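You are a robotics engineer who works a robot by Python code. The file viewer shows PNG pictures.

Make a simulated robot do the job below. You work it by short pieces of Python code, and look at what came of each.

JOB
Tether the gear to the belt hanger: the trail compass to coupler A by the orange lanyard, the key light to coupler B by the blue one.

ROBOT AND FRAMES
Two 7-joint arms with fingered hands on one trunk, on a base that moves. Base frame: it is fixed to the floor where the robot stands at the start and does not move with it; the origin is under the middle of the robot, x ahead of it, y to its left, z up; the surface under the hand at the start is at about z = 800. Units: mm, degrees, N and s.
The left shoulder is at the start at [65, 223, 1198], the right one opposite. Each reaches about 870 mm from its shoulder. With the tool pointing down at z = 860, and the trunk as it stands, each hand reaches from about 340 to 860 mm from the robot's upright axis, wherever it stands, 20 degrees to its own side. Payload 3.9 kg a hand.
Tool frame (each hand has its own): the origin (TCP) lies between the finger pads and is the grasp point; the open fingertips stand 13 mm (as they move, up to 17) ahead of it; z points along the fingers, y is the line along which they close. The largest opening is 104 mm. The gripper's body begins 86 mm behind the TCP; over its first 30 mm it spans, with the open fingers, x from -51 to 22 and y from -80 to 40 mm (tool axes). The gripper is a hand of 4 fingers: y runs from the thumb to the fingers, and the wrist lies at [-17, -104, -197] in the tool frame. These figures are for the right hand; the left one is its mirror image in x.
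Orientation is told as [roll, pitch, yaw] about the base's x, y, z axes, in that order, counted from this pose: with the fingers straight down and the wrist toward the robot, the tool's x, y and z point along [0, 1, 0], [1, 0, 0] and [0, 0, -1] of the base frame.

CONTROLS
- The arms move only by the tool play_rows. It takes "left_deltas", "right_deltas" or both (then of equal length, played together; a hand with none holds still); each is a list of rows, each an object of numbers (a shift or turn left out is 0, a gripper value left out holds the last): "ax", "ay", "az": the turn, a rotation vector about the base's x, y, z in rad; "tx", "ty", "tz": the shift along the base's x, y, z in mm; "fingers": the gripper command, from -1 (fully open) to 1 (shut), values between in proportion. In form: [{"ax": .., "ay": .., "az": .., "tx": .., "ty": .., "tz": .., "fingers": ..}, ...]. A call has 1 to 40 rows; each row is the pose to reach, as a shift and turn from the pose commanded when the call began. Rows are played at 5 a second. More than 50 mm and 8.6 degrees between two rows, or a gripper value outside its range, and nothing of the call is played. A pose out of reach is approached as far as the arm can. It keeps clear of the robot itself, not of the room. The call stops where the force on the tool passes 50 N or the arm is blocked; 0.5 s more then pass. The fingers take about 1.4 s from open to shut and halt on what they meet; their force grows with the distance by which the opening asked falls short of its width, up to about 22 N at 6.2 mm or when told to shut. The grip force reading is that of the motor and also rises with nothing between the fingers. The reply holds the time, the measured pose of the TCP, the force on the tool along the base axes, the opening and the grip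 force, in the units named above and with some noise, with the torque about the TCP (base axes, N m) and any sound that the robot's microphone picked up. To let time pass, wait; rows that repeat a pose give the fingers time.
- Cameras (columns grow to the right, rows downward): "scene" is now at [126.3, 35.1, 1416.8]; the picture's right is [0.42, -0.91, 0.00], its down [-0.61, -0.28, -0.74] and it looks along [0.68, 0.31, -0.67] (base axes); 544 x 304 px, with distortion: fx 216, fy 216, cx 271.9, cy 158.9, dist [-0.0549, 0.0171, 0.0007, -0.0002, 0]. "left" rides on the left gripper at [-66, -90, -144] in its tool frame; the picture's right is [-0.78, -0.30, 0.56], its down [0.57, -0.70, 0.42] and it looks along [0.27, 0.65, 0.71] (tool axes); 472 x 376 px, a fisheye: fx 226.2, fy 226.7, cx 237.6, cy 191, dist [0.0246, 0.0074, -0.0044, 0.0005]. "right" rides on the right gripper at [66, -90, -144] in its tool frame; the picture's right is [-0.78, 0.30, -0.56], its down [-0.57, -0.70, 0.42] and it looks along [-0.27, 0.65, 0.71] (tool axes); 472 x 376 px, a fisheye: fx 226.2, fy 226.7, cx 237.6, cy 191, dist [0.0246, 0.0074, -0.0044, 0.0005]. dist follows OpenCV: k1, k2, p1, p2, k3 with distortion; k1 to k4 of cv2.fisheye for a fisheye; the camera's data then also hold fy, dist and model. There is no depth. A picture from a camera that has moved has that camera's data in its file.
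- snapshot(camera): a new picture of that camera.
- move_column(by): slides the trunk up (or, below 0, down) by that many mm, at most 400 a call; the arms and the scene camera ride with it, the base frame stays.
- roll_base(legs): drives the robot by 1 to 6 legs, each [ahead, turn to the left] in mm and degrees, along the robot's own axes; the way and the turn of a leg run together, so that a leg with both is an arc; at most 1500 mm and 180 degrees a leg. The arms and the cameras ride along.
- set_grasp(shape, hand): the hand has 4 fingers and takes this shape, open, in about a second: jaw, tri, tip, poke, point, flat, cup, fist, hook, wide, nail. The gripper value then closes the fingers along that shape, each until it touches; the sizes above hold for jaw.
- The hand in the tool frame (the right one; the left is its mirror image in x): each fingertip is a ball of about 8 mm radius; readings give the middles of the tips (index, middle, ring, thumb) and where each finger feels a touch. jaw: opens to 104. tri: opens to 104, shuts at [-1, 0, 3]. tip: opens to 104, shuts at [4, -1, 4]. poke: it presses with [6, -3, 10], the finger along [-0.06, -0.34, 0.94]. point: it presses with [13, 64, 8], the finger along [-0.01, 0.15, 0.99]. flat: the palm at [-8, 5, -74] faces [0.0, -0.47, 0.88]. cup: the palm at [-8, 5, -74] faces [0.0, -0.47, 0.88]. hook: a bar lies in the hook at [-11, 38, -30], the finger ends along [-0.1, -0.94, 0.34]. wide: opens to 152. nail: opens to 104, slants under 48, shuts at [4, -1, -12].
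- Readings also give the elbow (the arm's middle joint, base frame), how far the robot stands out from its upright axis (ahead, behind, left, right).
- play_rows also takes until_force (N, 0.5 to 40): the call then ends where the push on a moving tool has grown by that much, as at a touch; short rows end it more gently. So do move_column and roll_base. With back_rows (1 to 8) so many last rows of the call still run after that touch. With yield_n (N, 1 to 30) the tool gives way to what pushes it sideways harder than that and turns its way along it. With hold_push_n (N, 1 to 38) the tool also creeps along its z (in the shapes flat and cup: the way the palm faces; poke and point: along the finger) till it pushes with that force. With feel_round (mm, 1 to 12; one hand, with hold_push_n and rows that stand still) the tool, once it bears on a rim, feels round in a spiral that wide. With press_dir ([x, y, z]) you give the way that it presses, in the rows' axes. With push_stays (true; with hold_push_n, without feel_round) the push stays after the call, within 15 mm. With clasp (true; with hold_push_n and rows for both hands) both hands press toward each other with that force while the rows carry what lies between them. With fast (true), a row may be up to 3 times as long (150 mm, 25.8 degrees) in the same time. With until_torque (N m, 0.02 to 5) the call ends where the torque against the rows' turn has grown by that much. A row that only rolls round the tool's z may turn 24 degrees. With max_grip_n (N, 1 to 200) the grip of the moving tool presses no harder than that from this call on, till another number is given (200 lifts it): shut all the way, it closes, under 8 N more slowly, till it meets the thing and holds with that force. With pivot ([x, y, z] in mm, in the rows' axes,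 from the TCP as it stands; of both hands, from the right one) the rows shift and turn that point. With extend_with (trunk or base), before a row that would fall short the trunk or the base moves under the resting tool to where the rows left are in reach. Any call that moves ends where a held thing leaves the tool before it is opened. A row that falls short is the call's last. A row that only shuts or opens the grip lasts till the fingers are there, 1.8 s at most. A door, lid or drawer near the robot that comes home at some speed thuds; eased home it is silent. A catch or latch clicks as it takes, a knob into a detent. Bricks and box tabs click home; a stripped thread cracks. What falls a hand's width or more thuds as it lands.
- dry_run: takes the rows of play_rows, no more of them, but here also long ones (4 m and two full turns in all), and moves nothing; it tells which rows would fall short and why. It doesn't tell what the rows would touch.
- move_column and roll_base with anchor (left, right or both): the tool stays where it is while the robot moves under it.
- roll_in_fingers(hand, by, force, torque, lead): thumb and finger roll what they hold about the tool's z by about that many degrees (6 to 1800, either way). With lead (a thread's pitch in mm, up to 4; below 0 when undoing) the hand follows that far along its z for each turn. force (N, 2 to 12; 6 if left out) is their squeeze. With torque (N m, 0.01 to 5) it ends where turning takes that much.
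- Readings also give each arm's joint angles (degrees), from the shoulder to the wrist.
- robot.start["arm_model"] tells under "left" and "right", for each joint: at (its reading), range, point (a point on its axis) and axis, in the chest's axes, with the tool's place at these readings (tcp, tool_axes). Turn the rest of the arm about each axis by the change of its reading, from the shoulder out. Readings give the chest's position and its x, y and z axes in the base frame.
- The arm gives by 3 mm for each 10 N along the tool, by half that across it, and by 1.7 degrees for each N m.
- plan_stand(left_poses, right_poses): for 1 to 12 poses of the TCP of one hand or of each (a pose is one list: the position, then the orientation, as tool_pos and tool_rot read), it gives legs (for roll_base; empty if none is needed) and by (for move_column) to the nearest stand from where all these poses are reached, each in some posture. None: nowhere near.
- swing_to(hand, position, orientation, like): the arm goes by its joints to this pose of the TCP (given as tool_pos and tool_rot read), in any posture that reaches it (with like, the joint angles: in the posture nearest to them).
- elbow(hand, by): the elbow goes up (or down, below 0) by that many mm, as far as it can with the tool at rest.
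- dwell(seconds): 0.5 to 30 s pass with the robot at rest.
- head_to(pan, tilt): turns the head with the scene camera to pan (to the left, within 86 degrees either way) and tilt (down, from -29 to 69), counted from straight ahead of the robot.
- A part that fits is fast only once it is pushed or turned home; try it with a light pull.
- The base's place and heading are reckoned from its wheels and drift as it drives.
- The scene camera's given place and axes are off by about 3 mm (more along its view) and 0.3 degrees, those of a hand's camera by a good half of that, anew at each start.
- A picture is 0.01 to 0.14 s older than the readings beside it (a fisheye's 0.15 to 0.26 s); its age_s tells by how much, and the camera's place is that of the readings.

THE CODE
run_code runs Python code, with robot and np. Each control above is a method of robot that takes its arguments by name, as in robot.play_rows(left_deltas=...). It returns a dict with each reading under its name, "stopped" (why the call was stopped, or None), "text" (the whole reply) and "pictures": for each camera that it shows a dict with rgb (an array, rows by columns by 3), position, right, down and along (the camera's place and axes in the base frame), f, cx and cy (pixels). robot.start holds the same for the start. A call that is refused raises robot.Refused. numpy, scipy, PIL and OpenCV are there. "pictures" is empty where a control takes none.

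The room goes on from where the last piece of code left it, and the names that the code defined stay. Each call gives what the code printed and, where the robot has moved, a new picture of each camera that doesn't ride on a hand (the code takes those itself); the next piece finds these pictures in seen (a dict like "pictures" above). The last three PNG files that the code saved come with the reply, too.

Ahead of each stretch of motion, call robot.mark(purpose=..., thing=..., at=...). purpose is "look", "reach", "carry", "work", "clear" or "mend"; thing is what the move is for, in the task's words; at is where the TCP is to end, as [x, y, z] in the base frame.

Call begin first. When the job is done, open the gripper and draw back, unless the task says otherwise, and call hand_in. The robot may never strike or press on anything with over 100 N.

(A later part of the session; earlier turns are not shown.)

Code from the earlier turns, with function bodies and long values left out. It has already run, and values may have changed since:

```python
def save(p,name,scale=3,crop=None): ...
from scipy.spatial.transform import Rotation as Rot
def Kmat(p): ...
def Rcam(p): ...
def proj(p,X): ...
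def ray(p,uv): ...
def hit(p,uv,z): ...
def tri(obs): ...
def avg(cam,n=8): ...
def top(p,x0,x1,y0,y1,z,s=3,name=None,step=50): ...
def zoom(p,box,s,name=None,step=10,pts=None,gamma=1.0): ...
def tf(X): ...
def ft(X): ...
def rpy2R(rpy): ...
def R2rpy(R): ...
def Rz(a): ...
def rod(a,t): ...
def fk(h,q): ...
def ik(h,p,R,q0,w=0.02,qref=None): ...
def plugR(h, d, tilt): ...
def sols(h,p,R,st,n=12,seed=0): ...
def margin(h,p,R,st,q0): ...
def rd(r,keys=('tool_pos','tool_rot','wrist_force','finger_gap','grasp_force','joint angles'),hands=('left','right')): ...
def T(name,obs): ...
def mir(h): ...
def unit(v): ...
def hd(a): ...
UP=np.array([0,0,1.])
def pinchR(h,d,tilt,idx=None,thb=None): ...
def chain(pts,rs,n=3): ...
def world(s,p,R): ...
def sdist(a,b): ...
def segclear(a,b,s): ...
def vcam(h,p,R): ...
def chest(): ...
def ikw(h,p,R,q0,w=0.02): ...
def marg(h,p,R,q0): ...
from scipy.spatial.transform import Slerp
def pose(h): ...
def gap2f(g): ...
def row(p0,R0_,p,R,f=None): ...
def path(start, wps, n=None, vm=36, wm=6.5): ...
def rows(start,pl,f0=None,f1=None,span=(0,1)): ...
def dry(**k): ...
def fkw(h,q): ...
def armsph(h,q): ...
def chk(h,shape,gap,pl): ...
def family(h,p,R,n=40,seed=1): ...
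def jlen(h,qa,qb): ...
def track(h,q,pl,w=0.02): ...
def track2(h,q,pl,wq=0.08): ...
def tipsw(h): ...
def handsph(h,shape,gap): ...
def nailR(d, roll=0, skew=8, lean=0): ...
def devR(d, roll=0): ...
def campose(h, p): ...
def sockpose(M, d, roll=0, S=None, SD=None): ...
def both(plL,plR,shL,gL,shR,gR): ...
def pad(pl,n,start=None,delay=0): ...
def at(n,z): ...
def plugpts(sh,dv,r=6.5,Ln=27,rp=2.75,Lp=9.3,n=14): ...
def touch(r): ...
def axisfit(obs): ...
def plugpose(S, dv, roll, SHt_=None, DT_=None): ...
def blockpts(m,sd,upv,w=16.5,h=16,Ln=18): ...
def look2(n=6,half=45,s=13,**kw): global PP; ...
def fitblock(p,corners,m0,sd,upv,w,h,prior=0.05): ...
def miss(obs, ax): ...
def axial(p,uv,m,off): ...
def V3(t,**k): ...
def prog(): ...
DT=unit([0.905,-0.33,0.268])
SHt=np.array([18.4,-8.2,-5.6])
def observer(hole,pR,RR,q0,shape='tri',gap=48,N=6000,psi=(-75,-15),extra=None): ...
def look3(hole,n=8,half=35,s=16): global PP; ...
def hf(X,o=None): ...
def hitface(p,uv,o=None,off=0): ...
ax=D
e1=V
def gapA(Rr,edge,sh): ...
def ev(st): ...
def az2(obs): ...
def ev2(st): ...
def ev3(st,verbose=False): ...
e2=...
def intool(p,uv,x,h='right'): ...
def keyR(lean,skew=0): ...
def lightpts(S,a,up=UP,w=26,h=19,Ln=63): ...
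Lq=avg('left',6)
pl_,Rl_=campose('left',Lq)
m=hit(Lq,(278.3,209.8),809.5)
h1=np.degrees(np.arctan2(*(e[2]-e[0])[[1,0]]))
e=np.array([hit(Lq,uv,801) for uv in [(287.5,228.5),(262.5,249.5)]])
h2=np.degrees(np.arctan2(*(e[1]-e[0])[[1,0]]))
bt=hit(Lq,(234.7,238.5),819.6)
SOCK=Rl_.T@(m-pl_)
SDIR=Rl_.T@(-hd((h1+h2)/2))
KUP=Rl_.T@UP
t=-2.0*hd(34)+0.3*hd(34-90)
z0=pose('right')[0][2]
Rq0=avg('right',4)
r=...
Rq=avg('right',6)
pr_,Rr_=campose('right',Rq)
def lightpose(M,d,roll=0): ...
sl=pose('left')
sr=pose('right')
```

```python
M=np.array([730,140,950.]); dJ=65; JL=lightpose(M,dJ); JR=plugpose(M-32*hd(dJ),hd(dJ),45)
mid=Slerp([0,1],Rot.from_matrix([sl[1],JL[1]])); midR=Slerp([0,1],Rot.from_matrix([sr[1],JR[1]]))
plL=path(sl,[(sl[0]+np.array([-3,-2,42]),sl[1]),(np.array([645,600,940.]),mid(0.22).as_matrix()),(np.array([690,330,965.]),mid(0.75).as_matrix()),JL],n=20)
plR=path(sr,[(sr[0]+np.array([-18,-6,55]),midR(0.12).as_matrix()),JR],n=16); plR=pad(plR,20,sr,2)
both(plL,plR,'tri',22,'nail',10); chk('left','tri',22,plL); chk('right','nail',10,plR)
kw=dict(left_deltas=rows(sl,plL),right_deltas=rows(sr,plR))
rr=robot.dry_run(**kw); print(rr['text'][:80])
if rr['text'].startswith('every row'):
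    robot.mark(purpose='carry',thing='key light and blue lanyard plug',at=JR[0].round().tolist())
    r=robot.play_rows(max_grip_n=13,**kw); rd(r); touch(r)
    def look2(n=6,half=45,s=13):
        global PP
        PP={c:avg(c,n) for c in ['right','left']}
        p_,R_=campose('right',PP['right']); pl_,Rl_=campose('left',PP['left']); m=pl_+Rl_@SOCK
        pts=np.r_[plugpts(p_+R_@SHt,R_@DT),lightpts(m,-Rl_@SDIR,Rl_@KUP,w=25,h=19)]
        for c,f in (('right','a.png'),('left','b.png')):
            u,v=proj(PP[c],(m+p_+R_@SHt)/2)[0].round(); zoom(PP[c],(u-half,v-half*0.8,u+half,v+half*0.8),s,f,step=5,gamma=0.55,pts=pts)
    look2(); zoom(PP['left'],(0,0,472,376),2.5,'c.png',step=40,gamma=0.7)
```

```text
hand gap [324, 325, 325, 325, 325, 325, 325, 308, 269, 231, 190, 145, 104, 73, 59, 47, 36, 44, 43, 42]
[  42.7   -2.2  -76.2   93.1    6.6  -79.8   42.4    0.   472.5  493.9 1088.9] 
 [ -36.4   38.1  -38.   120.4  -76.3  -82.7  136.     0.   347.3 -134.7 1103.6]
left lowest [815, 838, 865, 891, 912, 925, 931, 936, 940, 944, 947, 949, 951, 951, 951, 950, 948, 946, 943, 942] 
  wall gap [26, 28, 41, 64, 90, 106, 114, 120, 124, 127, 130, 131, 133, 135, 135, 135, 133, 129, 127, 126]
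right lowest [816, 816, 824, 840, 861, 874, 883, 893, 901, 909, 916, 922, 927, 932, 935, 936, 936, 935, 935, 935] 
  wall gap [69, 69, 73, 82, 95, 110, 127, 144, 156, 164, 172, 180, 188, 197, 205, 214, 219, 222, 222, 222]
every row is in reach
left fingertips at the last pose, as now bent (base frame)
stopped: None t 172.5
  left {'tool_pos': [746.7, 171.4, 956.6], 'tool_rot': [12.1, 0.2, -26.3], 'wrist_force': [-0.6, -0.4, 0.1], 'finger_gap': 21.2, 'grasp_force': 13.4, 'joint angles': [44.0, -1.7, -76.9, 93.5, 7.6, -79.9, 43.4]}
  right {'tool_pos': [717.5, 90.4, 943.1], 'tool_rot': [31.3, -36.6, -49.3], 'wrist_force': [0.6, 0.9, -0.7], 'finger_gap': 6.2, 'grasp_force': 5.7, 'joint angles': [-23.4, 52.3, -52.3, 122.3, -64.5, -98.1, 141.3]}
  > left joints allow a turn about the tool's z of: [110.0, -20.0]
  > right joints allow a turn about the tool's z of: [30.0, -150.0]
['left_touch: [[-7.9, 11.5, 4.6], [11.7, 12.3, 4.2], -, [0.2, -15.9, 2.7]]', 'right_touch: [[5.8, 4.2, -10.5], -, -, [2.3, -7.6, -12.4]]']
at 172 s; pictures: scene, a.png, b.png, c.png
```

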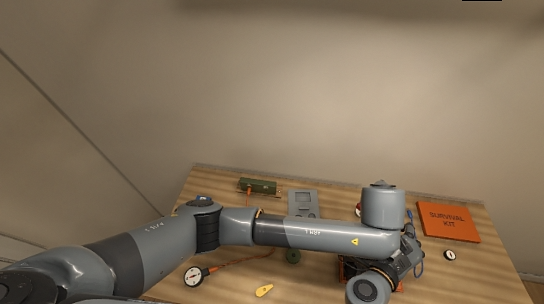

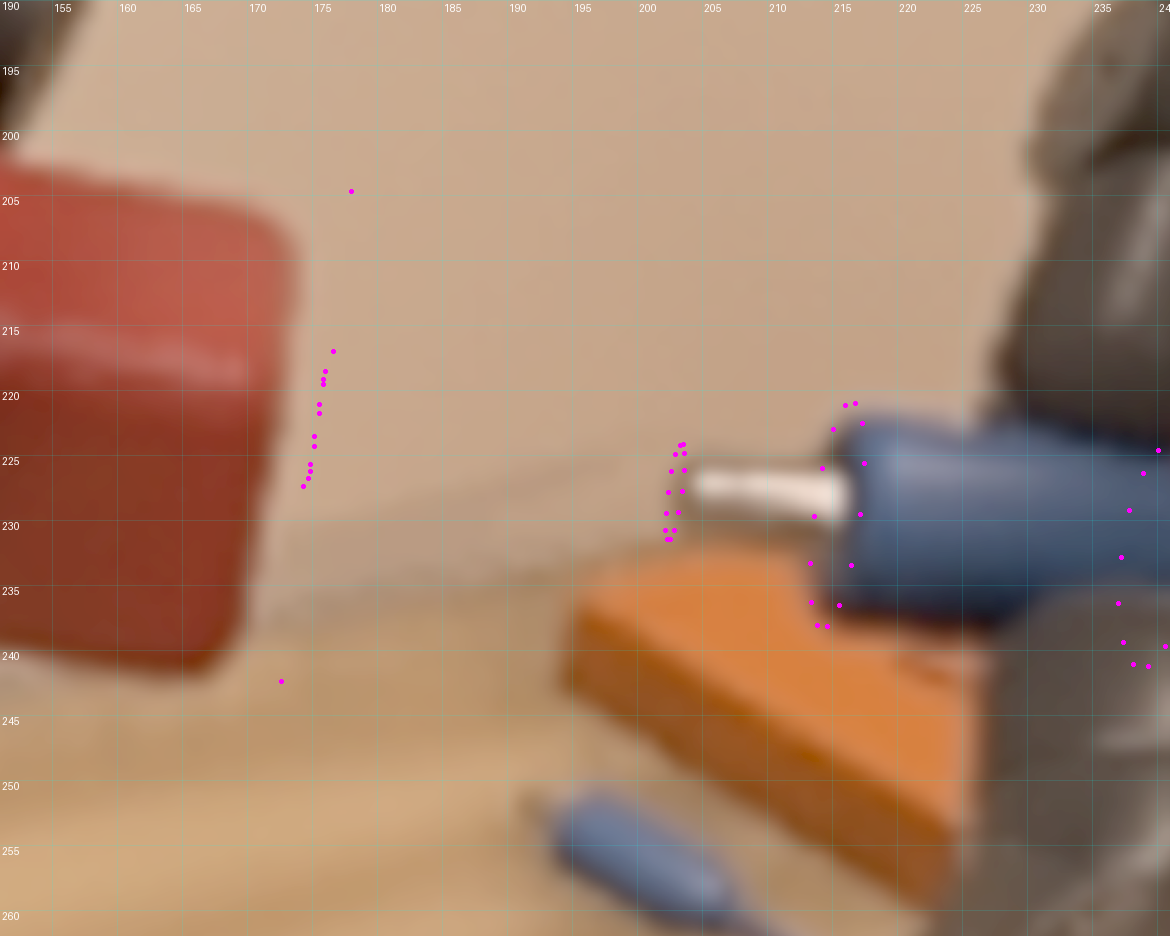

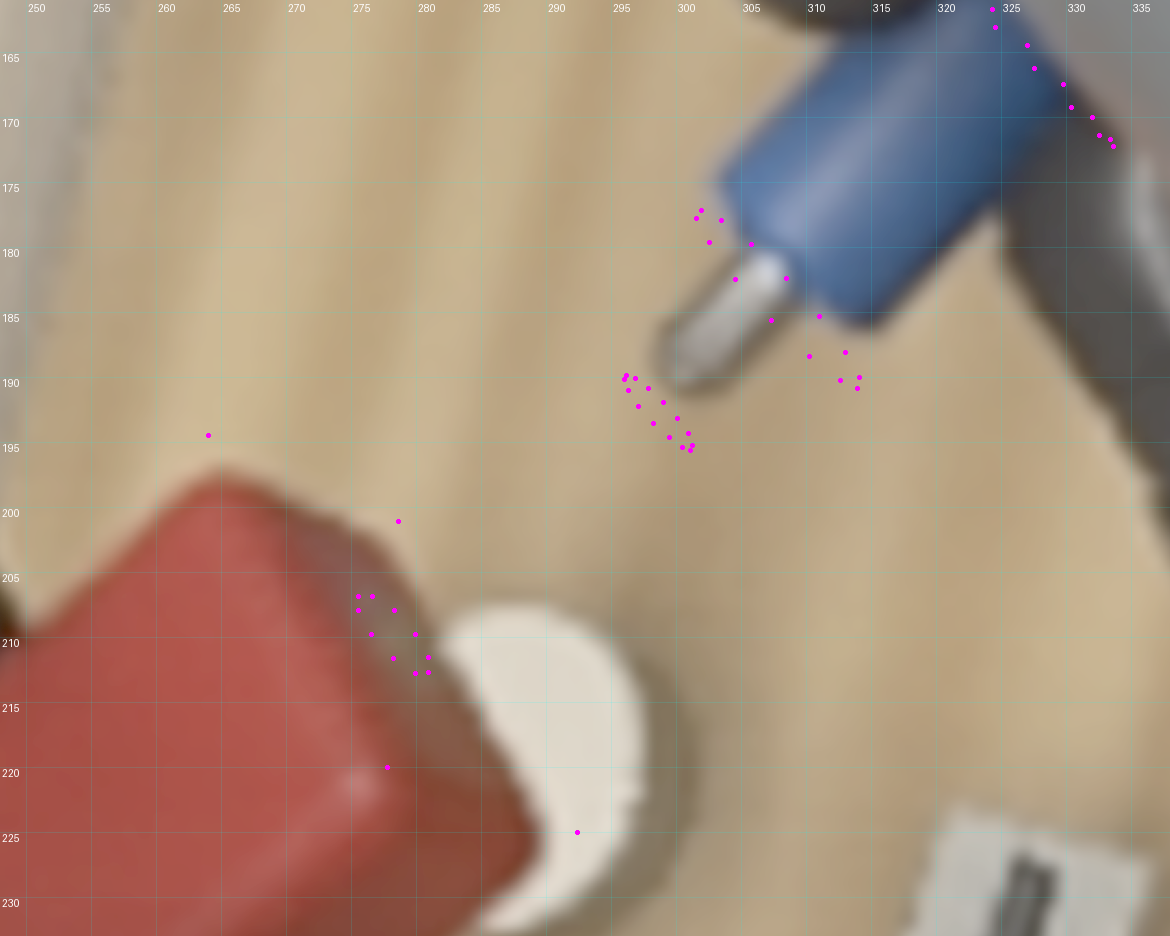

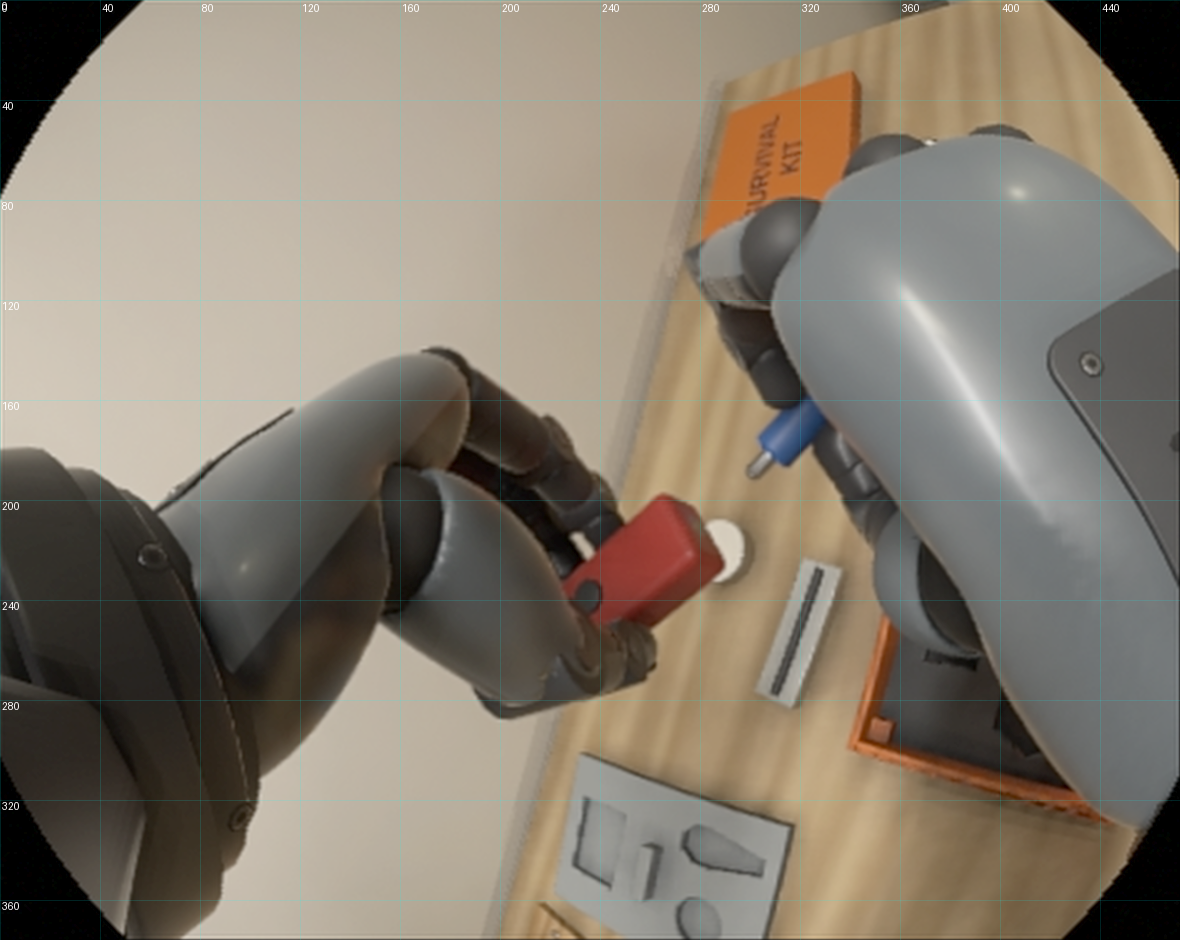

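```python
from scipy.ndimage import map_coordinates, gaussian_filter1d
def edgeprof(p,c,a,off,win=3.0,chan=None):
    # point c on an axis of direction a; returns the edge's offset (mm) across the view near 'off', and its pixel
    n=unit(np.cross(unit(c-p['position']),a)); s=np.arange(off-win,off+win,0.05); uv=proj(p,c+s[:,None]*n)
    im=p['rgb'].astype(float); pr=np.stack([map_coordinates(im[...,k],[uv[:,1],uv[:,0]],order=3) for k in range(3)],1)
    g=np.linalg.norm(gaussian_filter1d(pr,8,axis=0,order=1,mode='nearest'),axis=1); i=g.argmax(); return s[i],uv[i],n
def silh(p,c,a,b,u,w,h,r):
    # offsets of a rounded box's two silhouette lines across the view
    n=unit(np.cross(unit(c-p['position']),a)); t=np.linspace(0,2*np.pi,144)
    X=np.array([c+sx*(w/2-r)*b+sy*(h/2-r)*u+r*(np.cos(x)*b+np.sin(x)*u) for sx in(-1,1) for sy in(-1,1) for x in t])
    v=X-p['position']; m_=np.cross(a,n); s=(v@n)/(v@m_)*((c-p['position'])@m_); return s.min(),s.max()
def measure():
    global ax,e1,e2
    p_,R_=campose('right',PP['right']); pl_,Rl_=campose('left',PP['left']); m=pl_+Rl_@SOCK; a=-unit(Rl_@SDIR); u=unit(Rl_@KUP); b=np.cross(u,a)
    sh=p_+R_@SHt; dv=unit(R_@DT); ax=a; e1=unit(np.cross(UP,ax)); e2=np.cross(ax,e1)
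    print('model: shoulder rel. socket',[round((sh-m)@e,1) for e in (ax,e1,e2)],'dir',[round(np.degrees(dv@e),1) for e in (e1,e2)])
    for c in ('right','left'):
        p=PP[c]; print(c)
        for k in (5,9,13,17,21):
            lo,hi=silh(p,m+k*a,a,b,u,25,19,3); o1,_,n=edgeprof(p,m+k*a,a,lo); o2,_,_=edgeprof(p,m+k*a,a,hi)
            print('  light',k,'edges off',round(o1-lo,2),round(o2-hi,2),'mid',round((o1-lo+o2-hi)/2,2))
        print('  n',round(n@e1,2),round(n@e2,2))
        for k in (3,5,7,9,11,13):
            o1,_,n=edgeprof(p,sh-k*dv,dv,-6.3); o2,_,_=edgeprof(p,sh-k*dv,dv,6.3); print('  plug',-k,round(o1,2),round(o2,2),'mid',round((o1+o2)/2,2))
        for k in (2,4):
            o1,_,n=edgeprof(p,sh+k*dv,dv,-2.5,2.2); o2,_,_=edgeprof(p,sh+k*dv,dv,2.5,2.2); print('  pin',k,round(o1,2),round(o2,2),'mid',round((o1+o2)/2,2))
measure()
zoom(PP['left'],(255,160,335,235),15,'a.png',step=5,gamma=0.7); zoom(PP['right'],(130,190,250,260),12,'b.png',step=5,gamma=0.7)
```

```text
model: shoulder rel. socket [np.float64(-29.6), np.float64(0.8), np.float64(-0.3)] dir [np.float64(0.3), np.float64(-0.1)]
right
  light 5 edges off -1.8 -1.25 mid -1.52
  light 9 edges off -2.15 -1.0 mid -1.57
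  light 13 edges off -1.95 -0.8 mid -1.37
  light 17 edges off -2.15 -0.7 mid -1.42
  light 21 edges off -1.85 -0.25 mid -1.05
  n -0.4 0.92
  plug -3 -6.35 6.25 mid -0.05
  plug -5 -6.15 6.25 mid 0.05
  plug -7 -6.5 5.95 mid -0.27
  plug -9 -6.4 6.05 mid -0.17
  plug -11 -5.35 6.3 mid 0.48
  plug -13 -3.7 5.75 mid 1.03
  pin 2 -0.6 2.0 mid 0.7
  pin 4 -2.7 1.85 mid -0.43
left
  light 5 edges off -1.3 0.2 mid -0.55
  light 9 edges off -1.25 0.0 mid -0.62
  light 13 edges off -1.4 0.25 mid -0.57
  light 17 edges off -1.3 1.55 mid 0.13
  light 21 edges off -1.35 0.5 mid -0.42
  n -0.83 0.56
  plug -3 -5.05 7.45 mid 1.2
  plug -5 -5.0 7.6 mid 1.3
  plug -7 -4.8 7.65 mid 1.43
  plug -9 -4.65 7.7 mid 1.53
  plug -11 -4.5 7.75 mid 1.63
  plug -13 -3.8 7.25 mid 1.73
  pin 2 -1.65 2.4 mid 0.37
  pin 4 -1.75 2.25 mid 0.25
at 172 s; pictures: a.png, b.png
```

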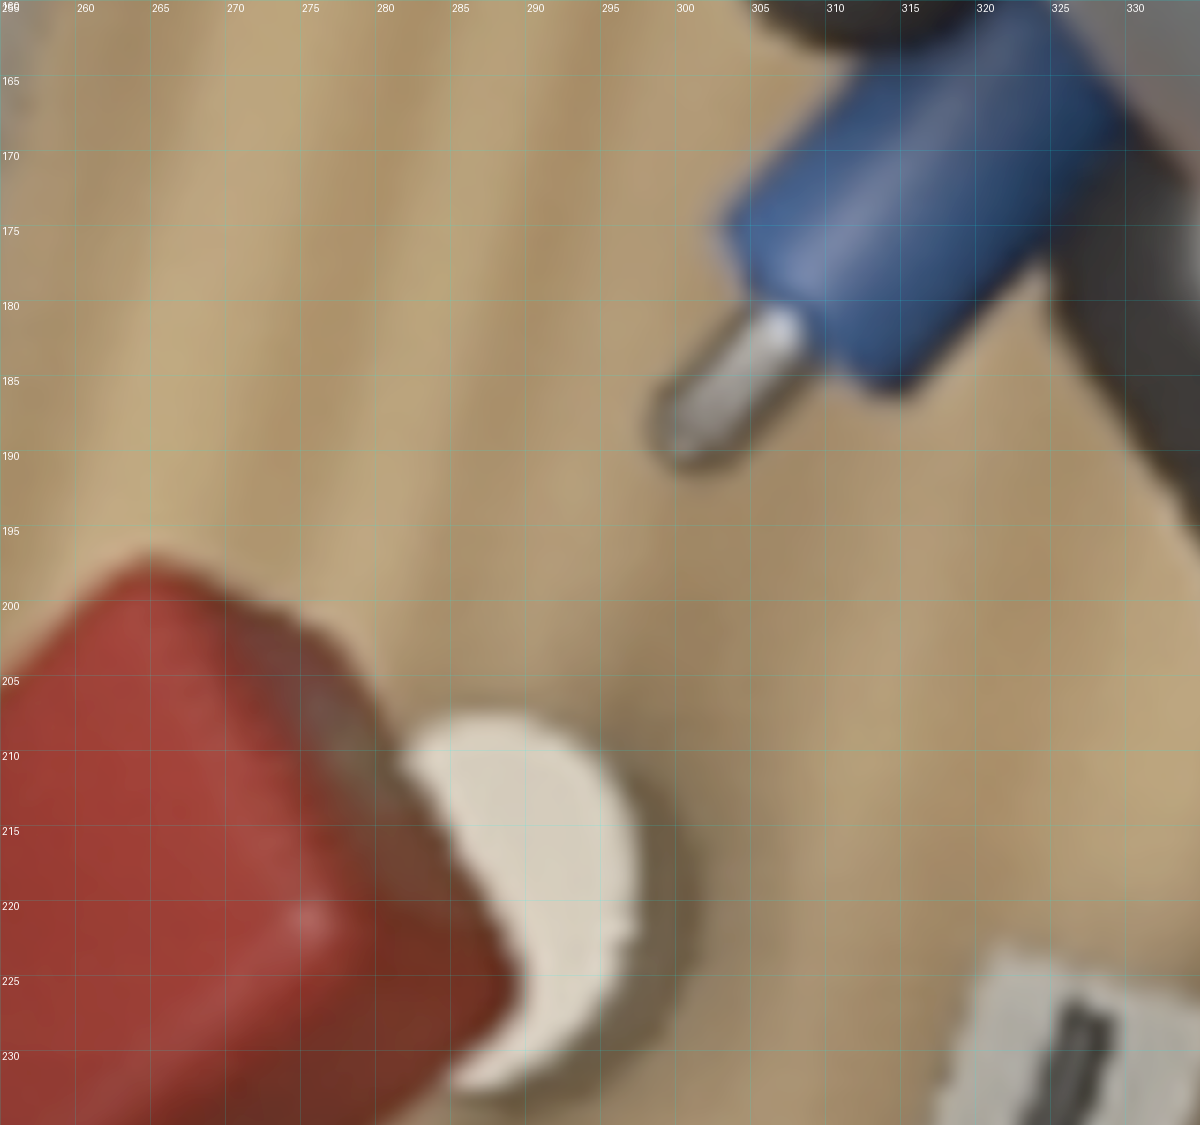

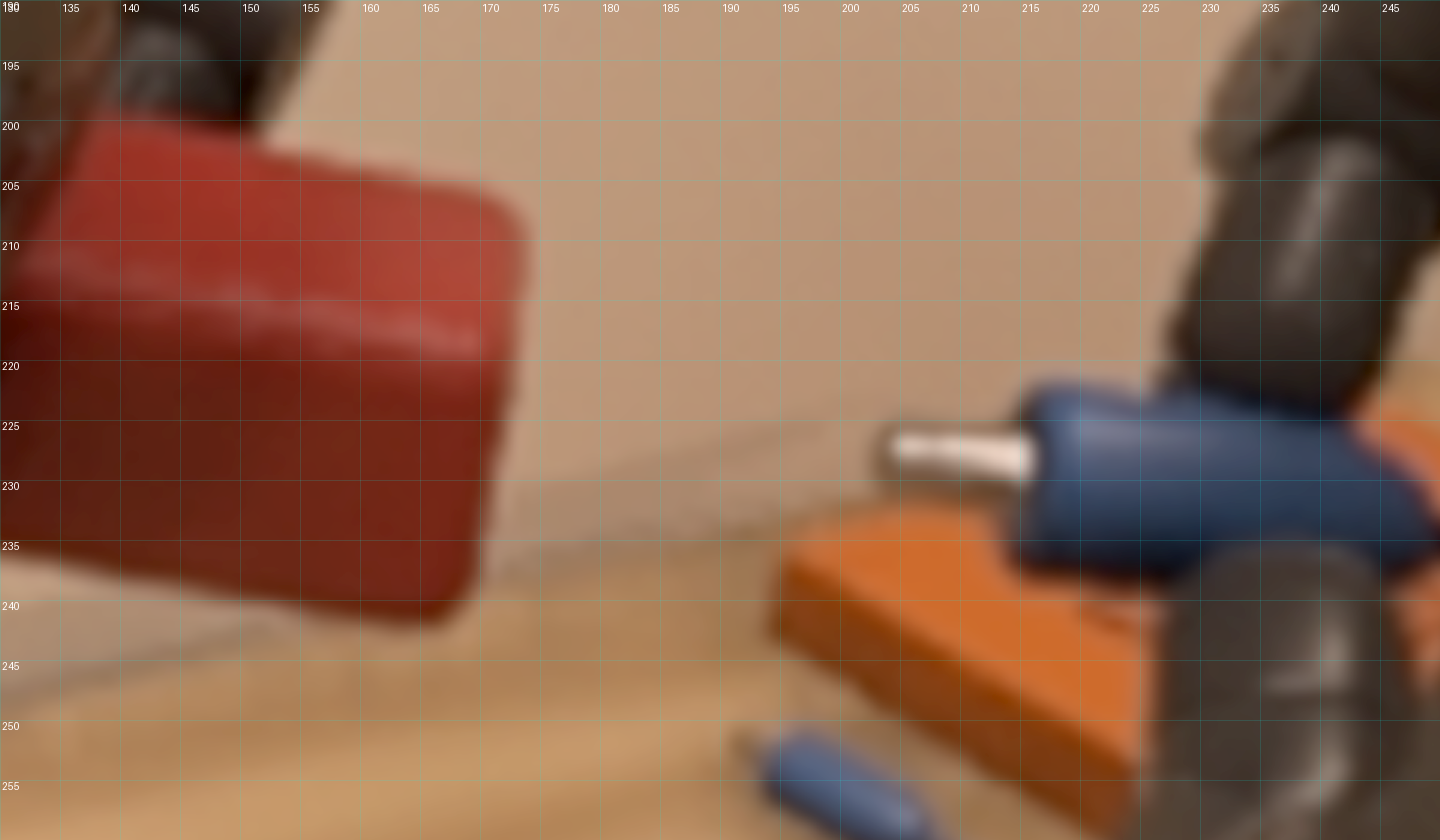

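```python
sr=pose('right'); tip=sr[0]+sr[1]@(SHt+9.3*unit(DT))
dR=rod(e2,np.radians(-3))@rod(e1,np.radians(1.0)); t=19*ax-0.7*e1-1.3*e2
print((dR@ax)@e1,(dR@ax)@e2)
tgt=(tip+t+dR@(sr[0]-tip),dR@sr[1]); pl=path(sr,[tgt],n=4)
robot.mark(purpose='work',thing='blue lanyard plug into key light',at=(tgt[0]+13*ax).round().tolist())
r=robot.play_rows(right_deltas=rows(sr,pl)); rd(r); touch(r)
look2(half=35,s=16); measure()
```

```text
-0.052327985223313105 -0.01745240643728351
stopped: None t 173.6
  left {'tool_pos': [746.5, 171.9, 956.8], 'tool_rot': [11.9, -0.1, -26.1], 'wrist_force': [-0.6, -0.5, -0.1], 'finger_gap': 21.2, 'grasp_force': 12.9, 'joint angles': [43.8, -1.5, -76.9, 93.6, 7.5, -79.6, 43.5]}
  right {'tool_pos': [723.7, 108.3, 940.8], 'tool_rot': [30.2, -36.8, -51.4], 'wrist_force': [-0.4, -0.5, -0.1], 'finger_gap': 6.2, 'grasp_force': 6.7, 'joint angles': [-22.3, 44.4, -50.2, 119.5, -66.2, -98.2, 135.6]}
  > right joints allow a turn about the tool's z of: [30.0, -150.0]
['left_touch: [[-7.4, 11.3, 4.8], [11.0, 12.0, 4.1], -, [0.1, -15.8, 2.9]]', 'right_touch: [[5.7, 3.7, -11.3], -, -, [2.1, -8.1, -12.3]]']
model: shoulder rel. socket [np.float64(-10.9), np.float64(-1.0), np.float64(-3.6)] dir [np.float64(-2.7), np.float64(-0.8)]
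right
  light 5 edges off -2.35 -2.5 mid -2.42
  light 9 edges off -2.5 -1.75 mid -2.12
  light 13 edges off -2.3 -1.9 mid -2.1
  light 17 edges off -2.4 -1.7 mid -2.05
  light 21 edges off -2.25 -1.55 mid -1.9
  n -0.39 0.92
  plug -3 -6.35 6.2 mid -0.07
  plug -5 -6.3 6.2 mid -0.05
  plug -7 -6.55 5.85 mid -0.35
  plug -9 -6.5 5.95 mid -0.27
  plug -11 -5.5 6.3 mid 0.4
  plug -13 -3.75 5.75 mid 1.0
  pin 2 -0.6 1.95 mid 0.67
  pin 4 -2.65 1.8 mid -0.43
left
  light 5 edges off -1.4 0.1 mid -0.65
  light 9 edges off -1.15 0.05 mid -0.55
  light 13 edges off -1.35 0.2 mid -0.57
  light 17 edges off -1.25 1.6 mid 0.18
  light 21 edges off -1.4 0.5 mid -0.45
  n -0.83 0.56
  plug -3 -6.15 6.55 mid 0.2
  plug -5 -5.6 4.0 mid -0.8
  plug -7 -6.55 4.8 mid -0.87
  plug -9 -6.75 6.05 mid -0.35
  plug -11 -6.75 5.55 mid -0.6
  plug -13 -8.5 4.15 mid -2.17
  pin 2 -2.15 2.85 mid 0.35
  pin 4 -2.35 2.6 mid 0.12
at 174 s; pictures: scene, a.png, b.png
```

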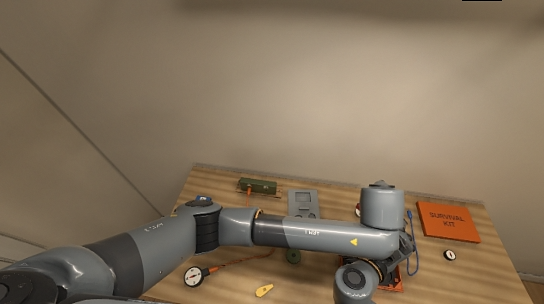

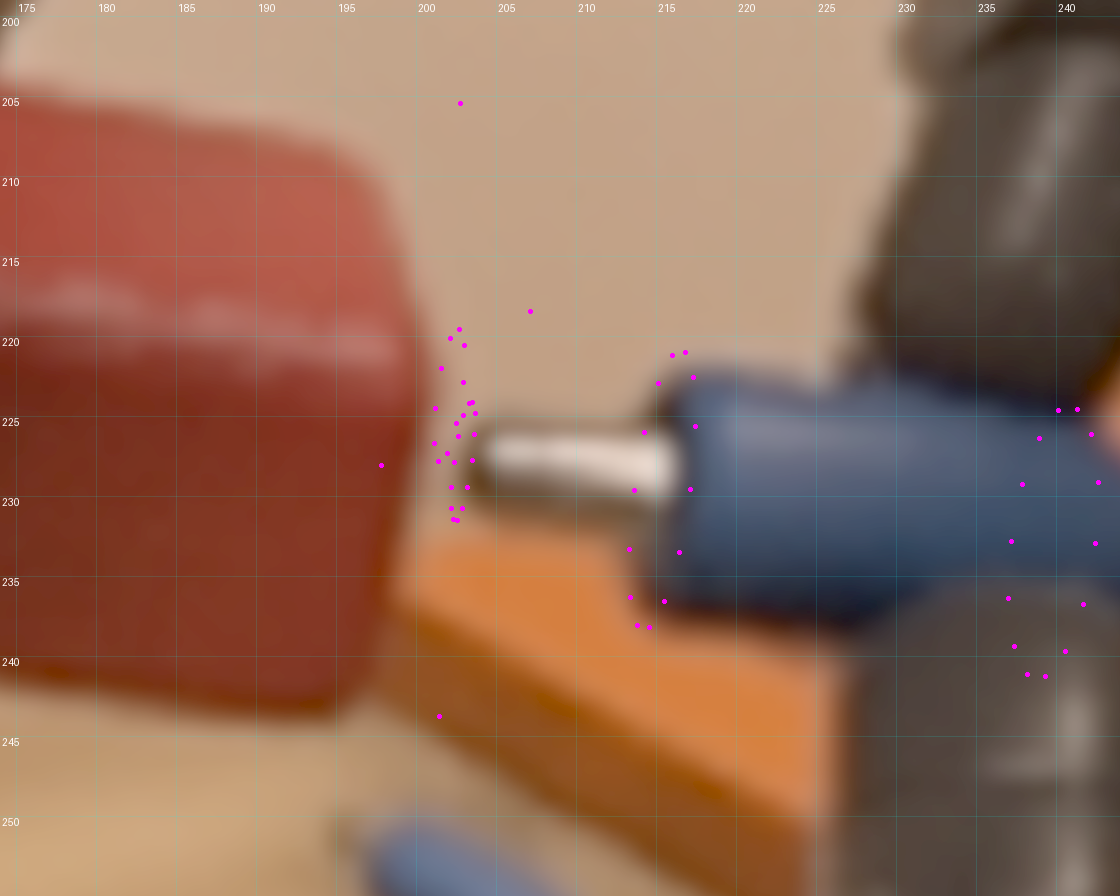

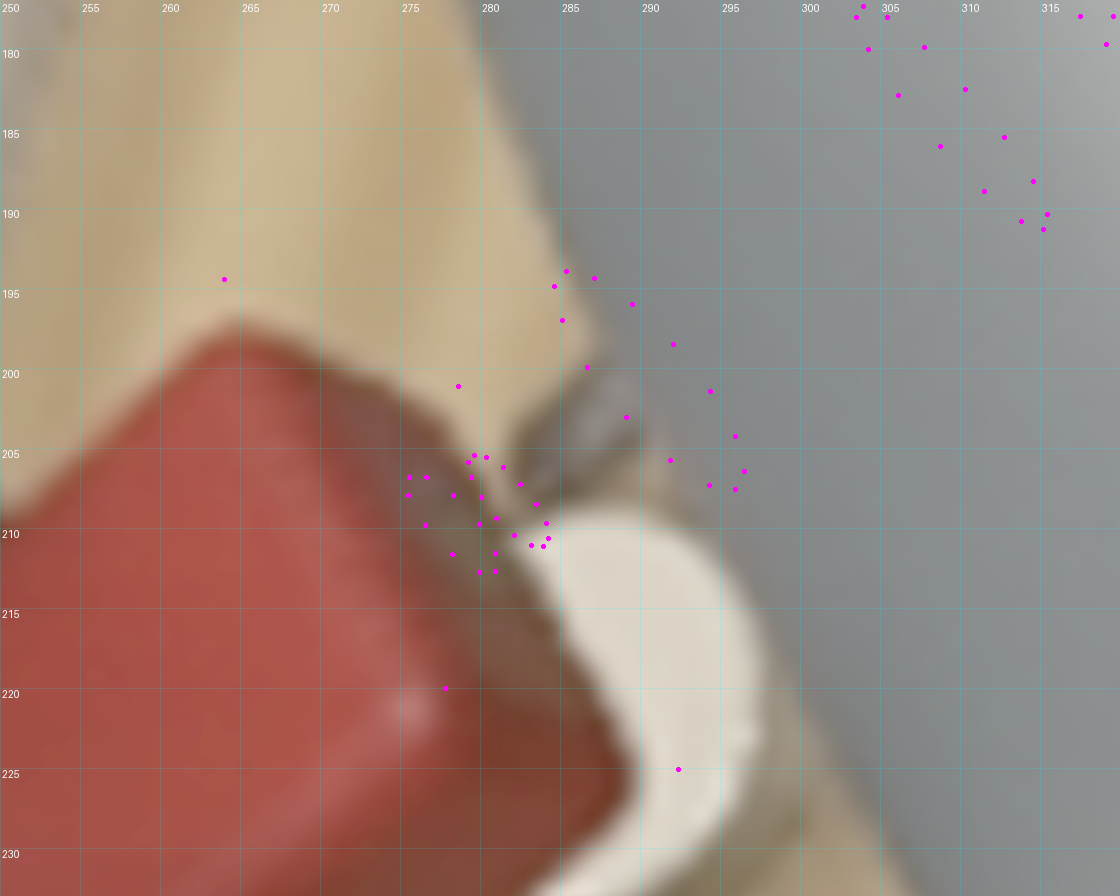

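```python
pr0=pose('right')[0]; plft0=pose('left')[0]
r=robot.play_rows(right_deltas=[V3(k*ax+0.5*e2) for k in (2,4,6,8,10,12,14,16)],until_force=4); rd(r); touch(r); prog()
look2(half=35,s=16)
```

```text
stopped: stopped in row 7 (right hand): the force on the tool changed by as much as was asked; the commanded pose now lies on the row's line, as far along as the tool got t 175.6
  left {'tool_pos': [747.8, 172.9, 955.4], 'tool_rot': [11.9, 0.0, -26.1], 'wrist_force': [0.9, 1.8, -0.8], 'finger_gap': 21.2, 'grasp_force': 13.1, 'joint angles': [43.8, -1.3, -76.8, 93.6, 7.5, -79.5, 43.4]}
  right {'tool_pos': [726.8, 114.8, 942.8], 'tool_rot': [30.3, -36.9, -51.3], 'wrist_force': [-0.4, -1.5, -0.2], 'finger_gap': 5.4, 'grasp_force': 13.1, 'joint angles': [-21.2, 43.2, -50.3, 118.9, -66.2, -98.2, 134.6]}
  > right joints allow a turn about the tool's z of: [20.0, -150.0]
  > stopped in row 7 (right hand): the force on the tool changed by as much as was asked; the commanded pose now lies on the row's line, as far along as the tool got
['left_touch: [[-7.8, 11.3, 4.1], [11.3, 11.9, 4.3], -, [-0.1, -15.5, 3.3]]', 'right_touch: [[6.0, 3.9, -10.2], -, -, [1.7, -7.3, -11.8]]']
advance R 7.2 L 1.5 lat -0.1 2.0 force [np.float64(-1.5), np.float64(-0.3), np.float64(-0.2)]
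at 176 s; pictures: scene, a.png, b.png
```

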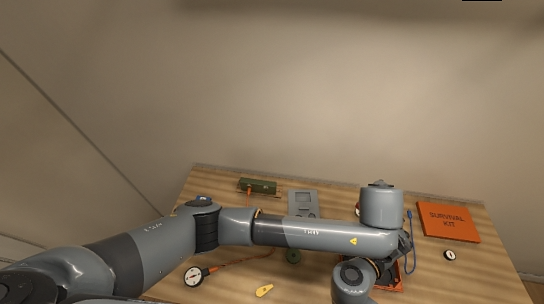

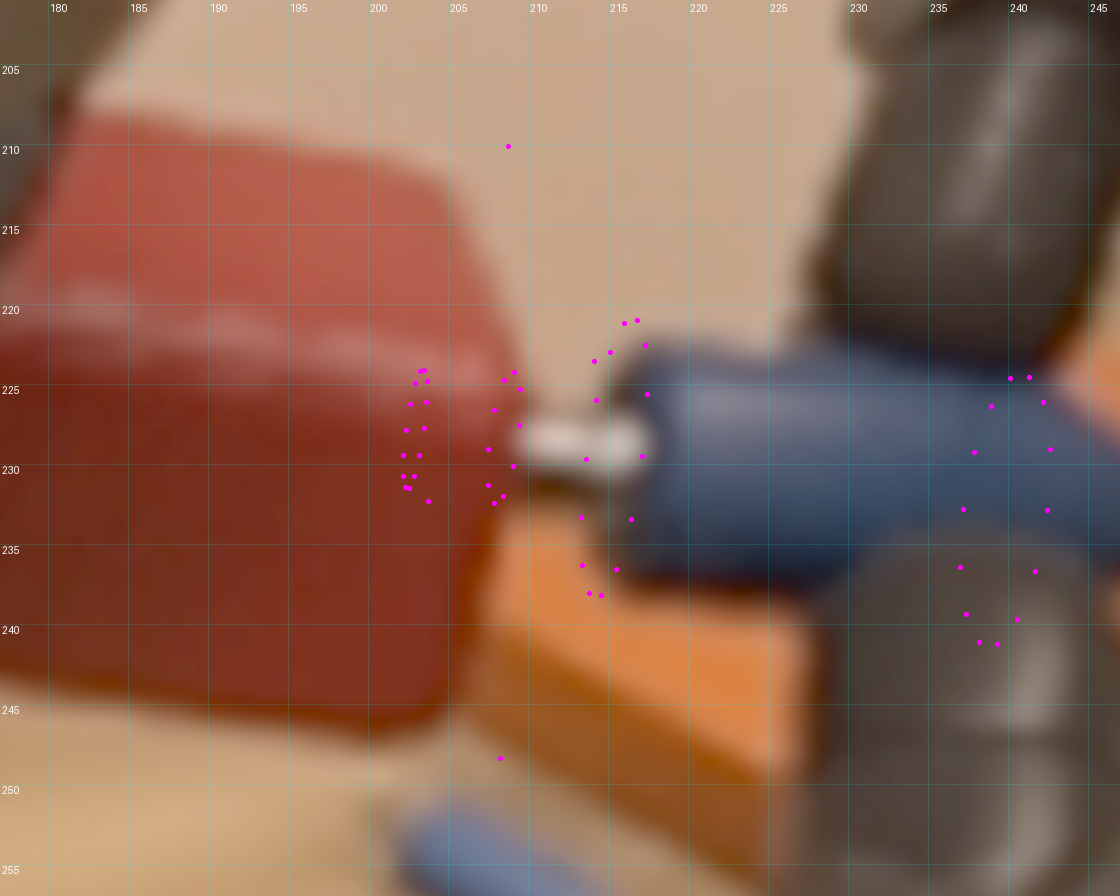

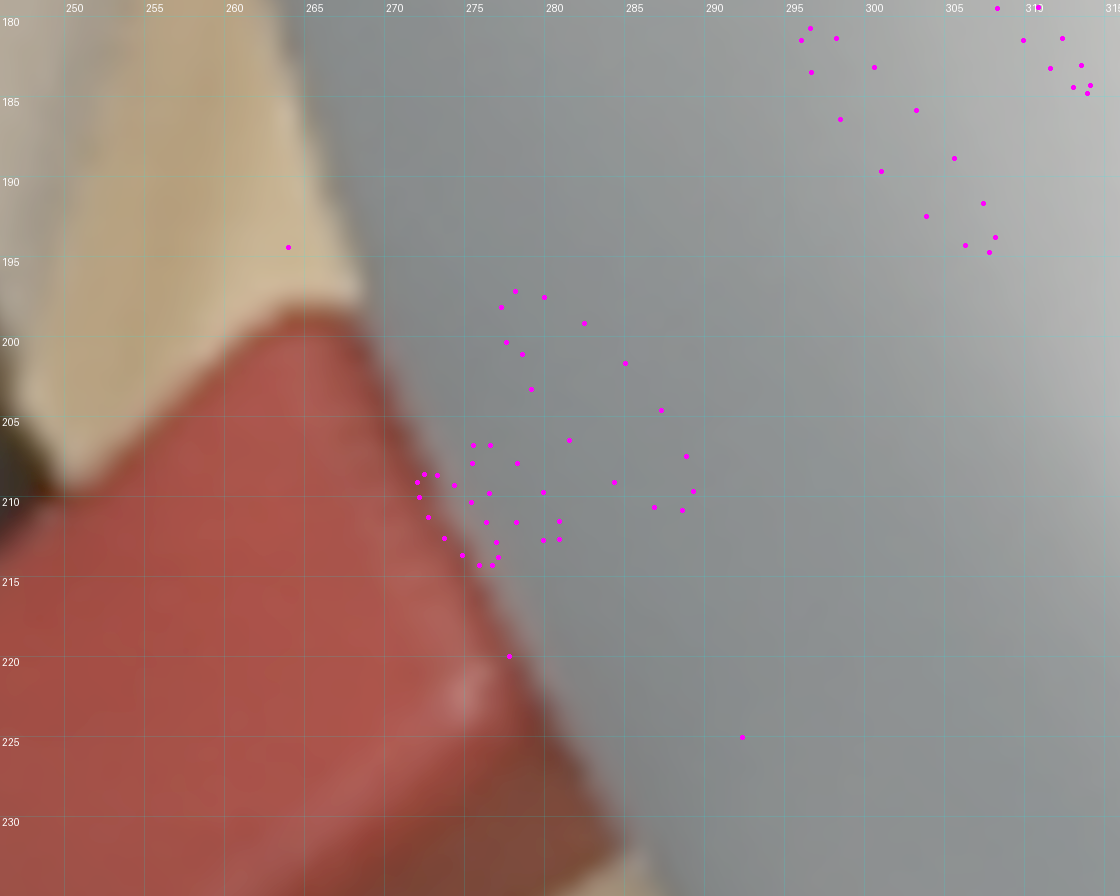

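```python
n=9
r=robot.play_rows(right_deltas=[V3(k*ax,fingers=1) for k in (0,3,6,9,12,15,18,21,23)],left_deltas=[dict(fingers=1)]*n,max_grip_n=18,until_force=16); rd(r); touch(r); prog()
look2(half=35,s=16)
```

```text
stopped: stopped in row 9 (left hand): the force on the tool changed by as much as was asked; the commanded pose now lies on the row's line, as far along as the tool got t 178.0
  left {'tool_pos': [751.7, 181.2, 954.4], 'tool_rot': [12.7, 0.1, -25.7], 'wrist_force': [0.7, 2.6, -0.5], 'finger_gap': 19.1, 'grasp_force': 18.2, 'joint angles': [43.9, -0.8, -76.6, 93.5, 7.3, -79.6, 43.1]}
  right {'tool_pos': [733.9, 128.7, 942.4], 'tool_rot': [30.2, -36.9, -51.5], 'wrist_force': [-0.7, -2.2, -0.7], 'finger_gap': 4.7, 'grasp_force': 17.9, 'joint angles': [-19.1, 40.4, -50.6, 117.3, -66.4, -98.6, 132.7]}
  > left joints allow a turn about the tool's z of: [110.0, -30.0]
  > right joints allow a turn about the tool's z of: [20.0, -150.0]
  > stopped in row 9 (left hand): the force on the tool changed by as much as was asked; the commanded pose now lies on the row's line, as far along as the tool got
['left_touch: [[-7.3, 12.7, 3.9], [11.1, 12.2, 3.9], -, [1.7, -16.2, 2.4]]', 'right_touch: [[4.7, 3.8, -10.3], -, -, [-0.2, -7.0, -11.9]]']
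advance R 22.8 L 10.6 lat -0.6 1.7 force [np.float64(-2.3), np.float64(-0.3), np.float64(-0.7)]
at 178 s; pictures: scene, a.png, b.png
```

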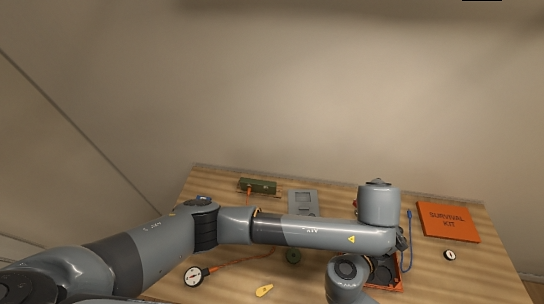

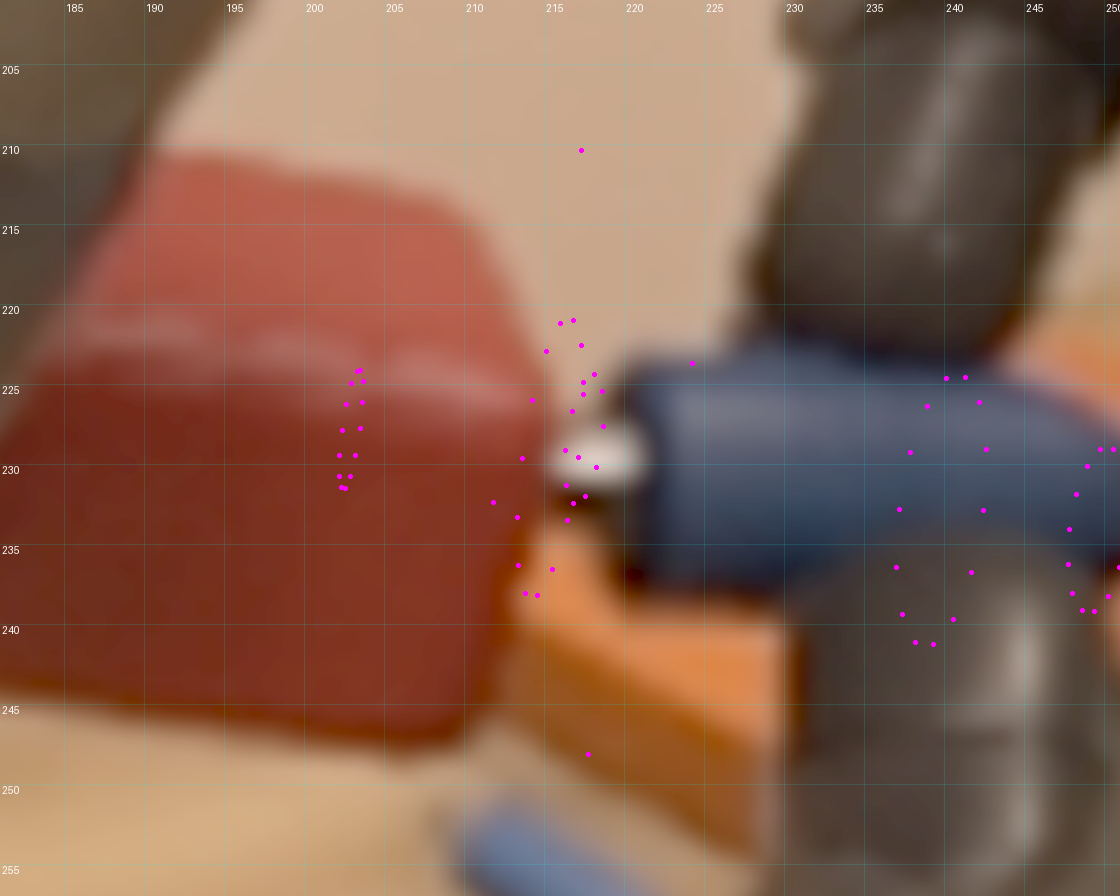

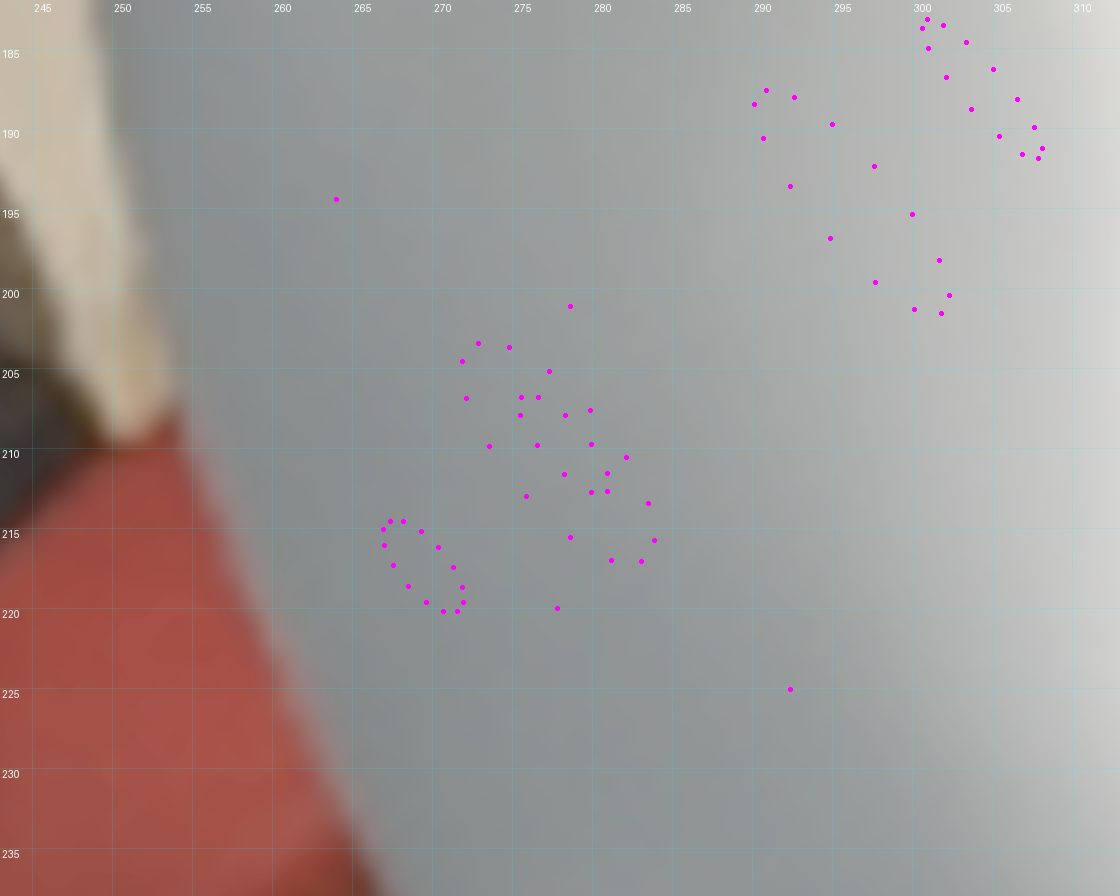

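```python
print(r['text'])
zoom(PP['right'],(0,0,472,376),3,'a.png',step=40,gamma=0.6); zoom(PP['left'],(0,0,472,376),3,'b.png',step=40,gamma=0.7)
zoom(avg('scene',6),(320,160,460,300),8,'c.png',step=20,gamma=0.7)
a=world(handsph('left','tri',20),*pose('left')); b=world(handsph('right','nail',6),*pose('right'))
d_=np.linalg.norm(a[:,None,:3]-b[None,:,:3],axis=2)-a[:,None,3]-b[None,:,3]
for k in np.argsort(d_.ravel())[:6]:
    i,j=np.unravel_index(k,d_.shape); print(round(d_[i,j],1),handsph('left','tri',20)[i].round(),handsph('right','nail',6)[j].round())
```

```text
time: 178.0
left_tool_pos: [751.7, 181.2, 954.4]
left_tool_rot: [12.7, 0.1, -25.7]
left_wrist_force: [0.7, 2.6, -0.5]
left_moment: [-0.04, 0.0, 0.02]
left_finger_gap: 19.1
left_grasp_force: 18.2
left_shape: tri
left_fingertips: [[-8.4, 16.8, 4.7], [10.0, 16.9, 4.4], [29.7, -4.4, -63.9], [1.9, -20.2, 3.5]]
left_touch: [[-7.3, 12.7, 3.9], [11.1, 12.2, 3.9], -, [1.7, -16.2, 2.4]]
left_joint angles: [43.9, -0.8, -76.6, 93.5, 7.3, -79.6, 43.1]
left_elbow: [474.1, 501.4, 1094.1]
right_tool_pos: [733.9, 128.7, 942.4]
right_tool_rot: [30.2, -36.9, -51.5]
right_wrist_force: [-0.7, -2.2, -0.7]
right_moment: [0.06, -0.02, 0.01]
right_finger_gap: 4.7
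right_grasp_force: 17.9
right_shape: nail
right_fingertips: [[8.1, 8.0, -12.4], [-12.2, -1.7, -56.9], [-29.7, -5.1, -64.7], [-2.9, -11.8, -14.1]]
right_touch: [[4.7, 3.8, -10.3], -, -, [-0.2, -7.0, -11.9]]
right_joint angles: [-19.1, 40.4, -50.6, 117.3, -66.4, -98.6, 132.7]
right_elbow: [427.8, -120.6, 1076.8]
left joints allow a turn about the tool's z of: [110.0, -30.0]
right joints allow a turn about the tool's z of: [20.0, -150.0]
trunk travel left (down, up): [-753.0, 187.0]
robot x, y, heading: [286.7, 245.4, 22.7]
stands out: [455.0, 236.0, 290.0, 468.0]
chest position: [287.2, 244.5, 1300.3]
chest axes: [[0.9246, 0.3809, 0.0], [-0.3809, 0.9246, 0.0003], [0.0001, -0.0003, 1.0]]
head pan, tilt: [4.1, 51.9]
stopped in row 9 (left hand): the force on the tool changed by as much as was asked; the commanded pose now lies on the row's line, as far along as the tool got
22.7 [ -0. -25. -95.  22.] [ 10.  20. -92.  16.]
22.8 [ -0. -27. -80.  20.] [ 12.  20. -85.  13.]
23.2 [ -0. -27. -80.  20.] [ 10.  20. -92.  16.]
23.5 [ -0. -25. -95.  22.] [ 12.  20. -85.  13.]
24.2 [ -0. -27. -80.  20.] [ 12.  27. -71.  12.]
24.2 [-12.  24. -71.  12.] [ 12.  42. -42.  11.]
at 178 s; pictures: a.png, b.png, c.png
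```

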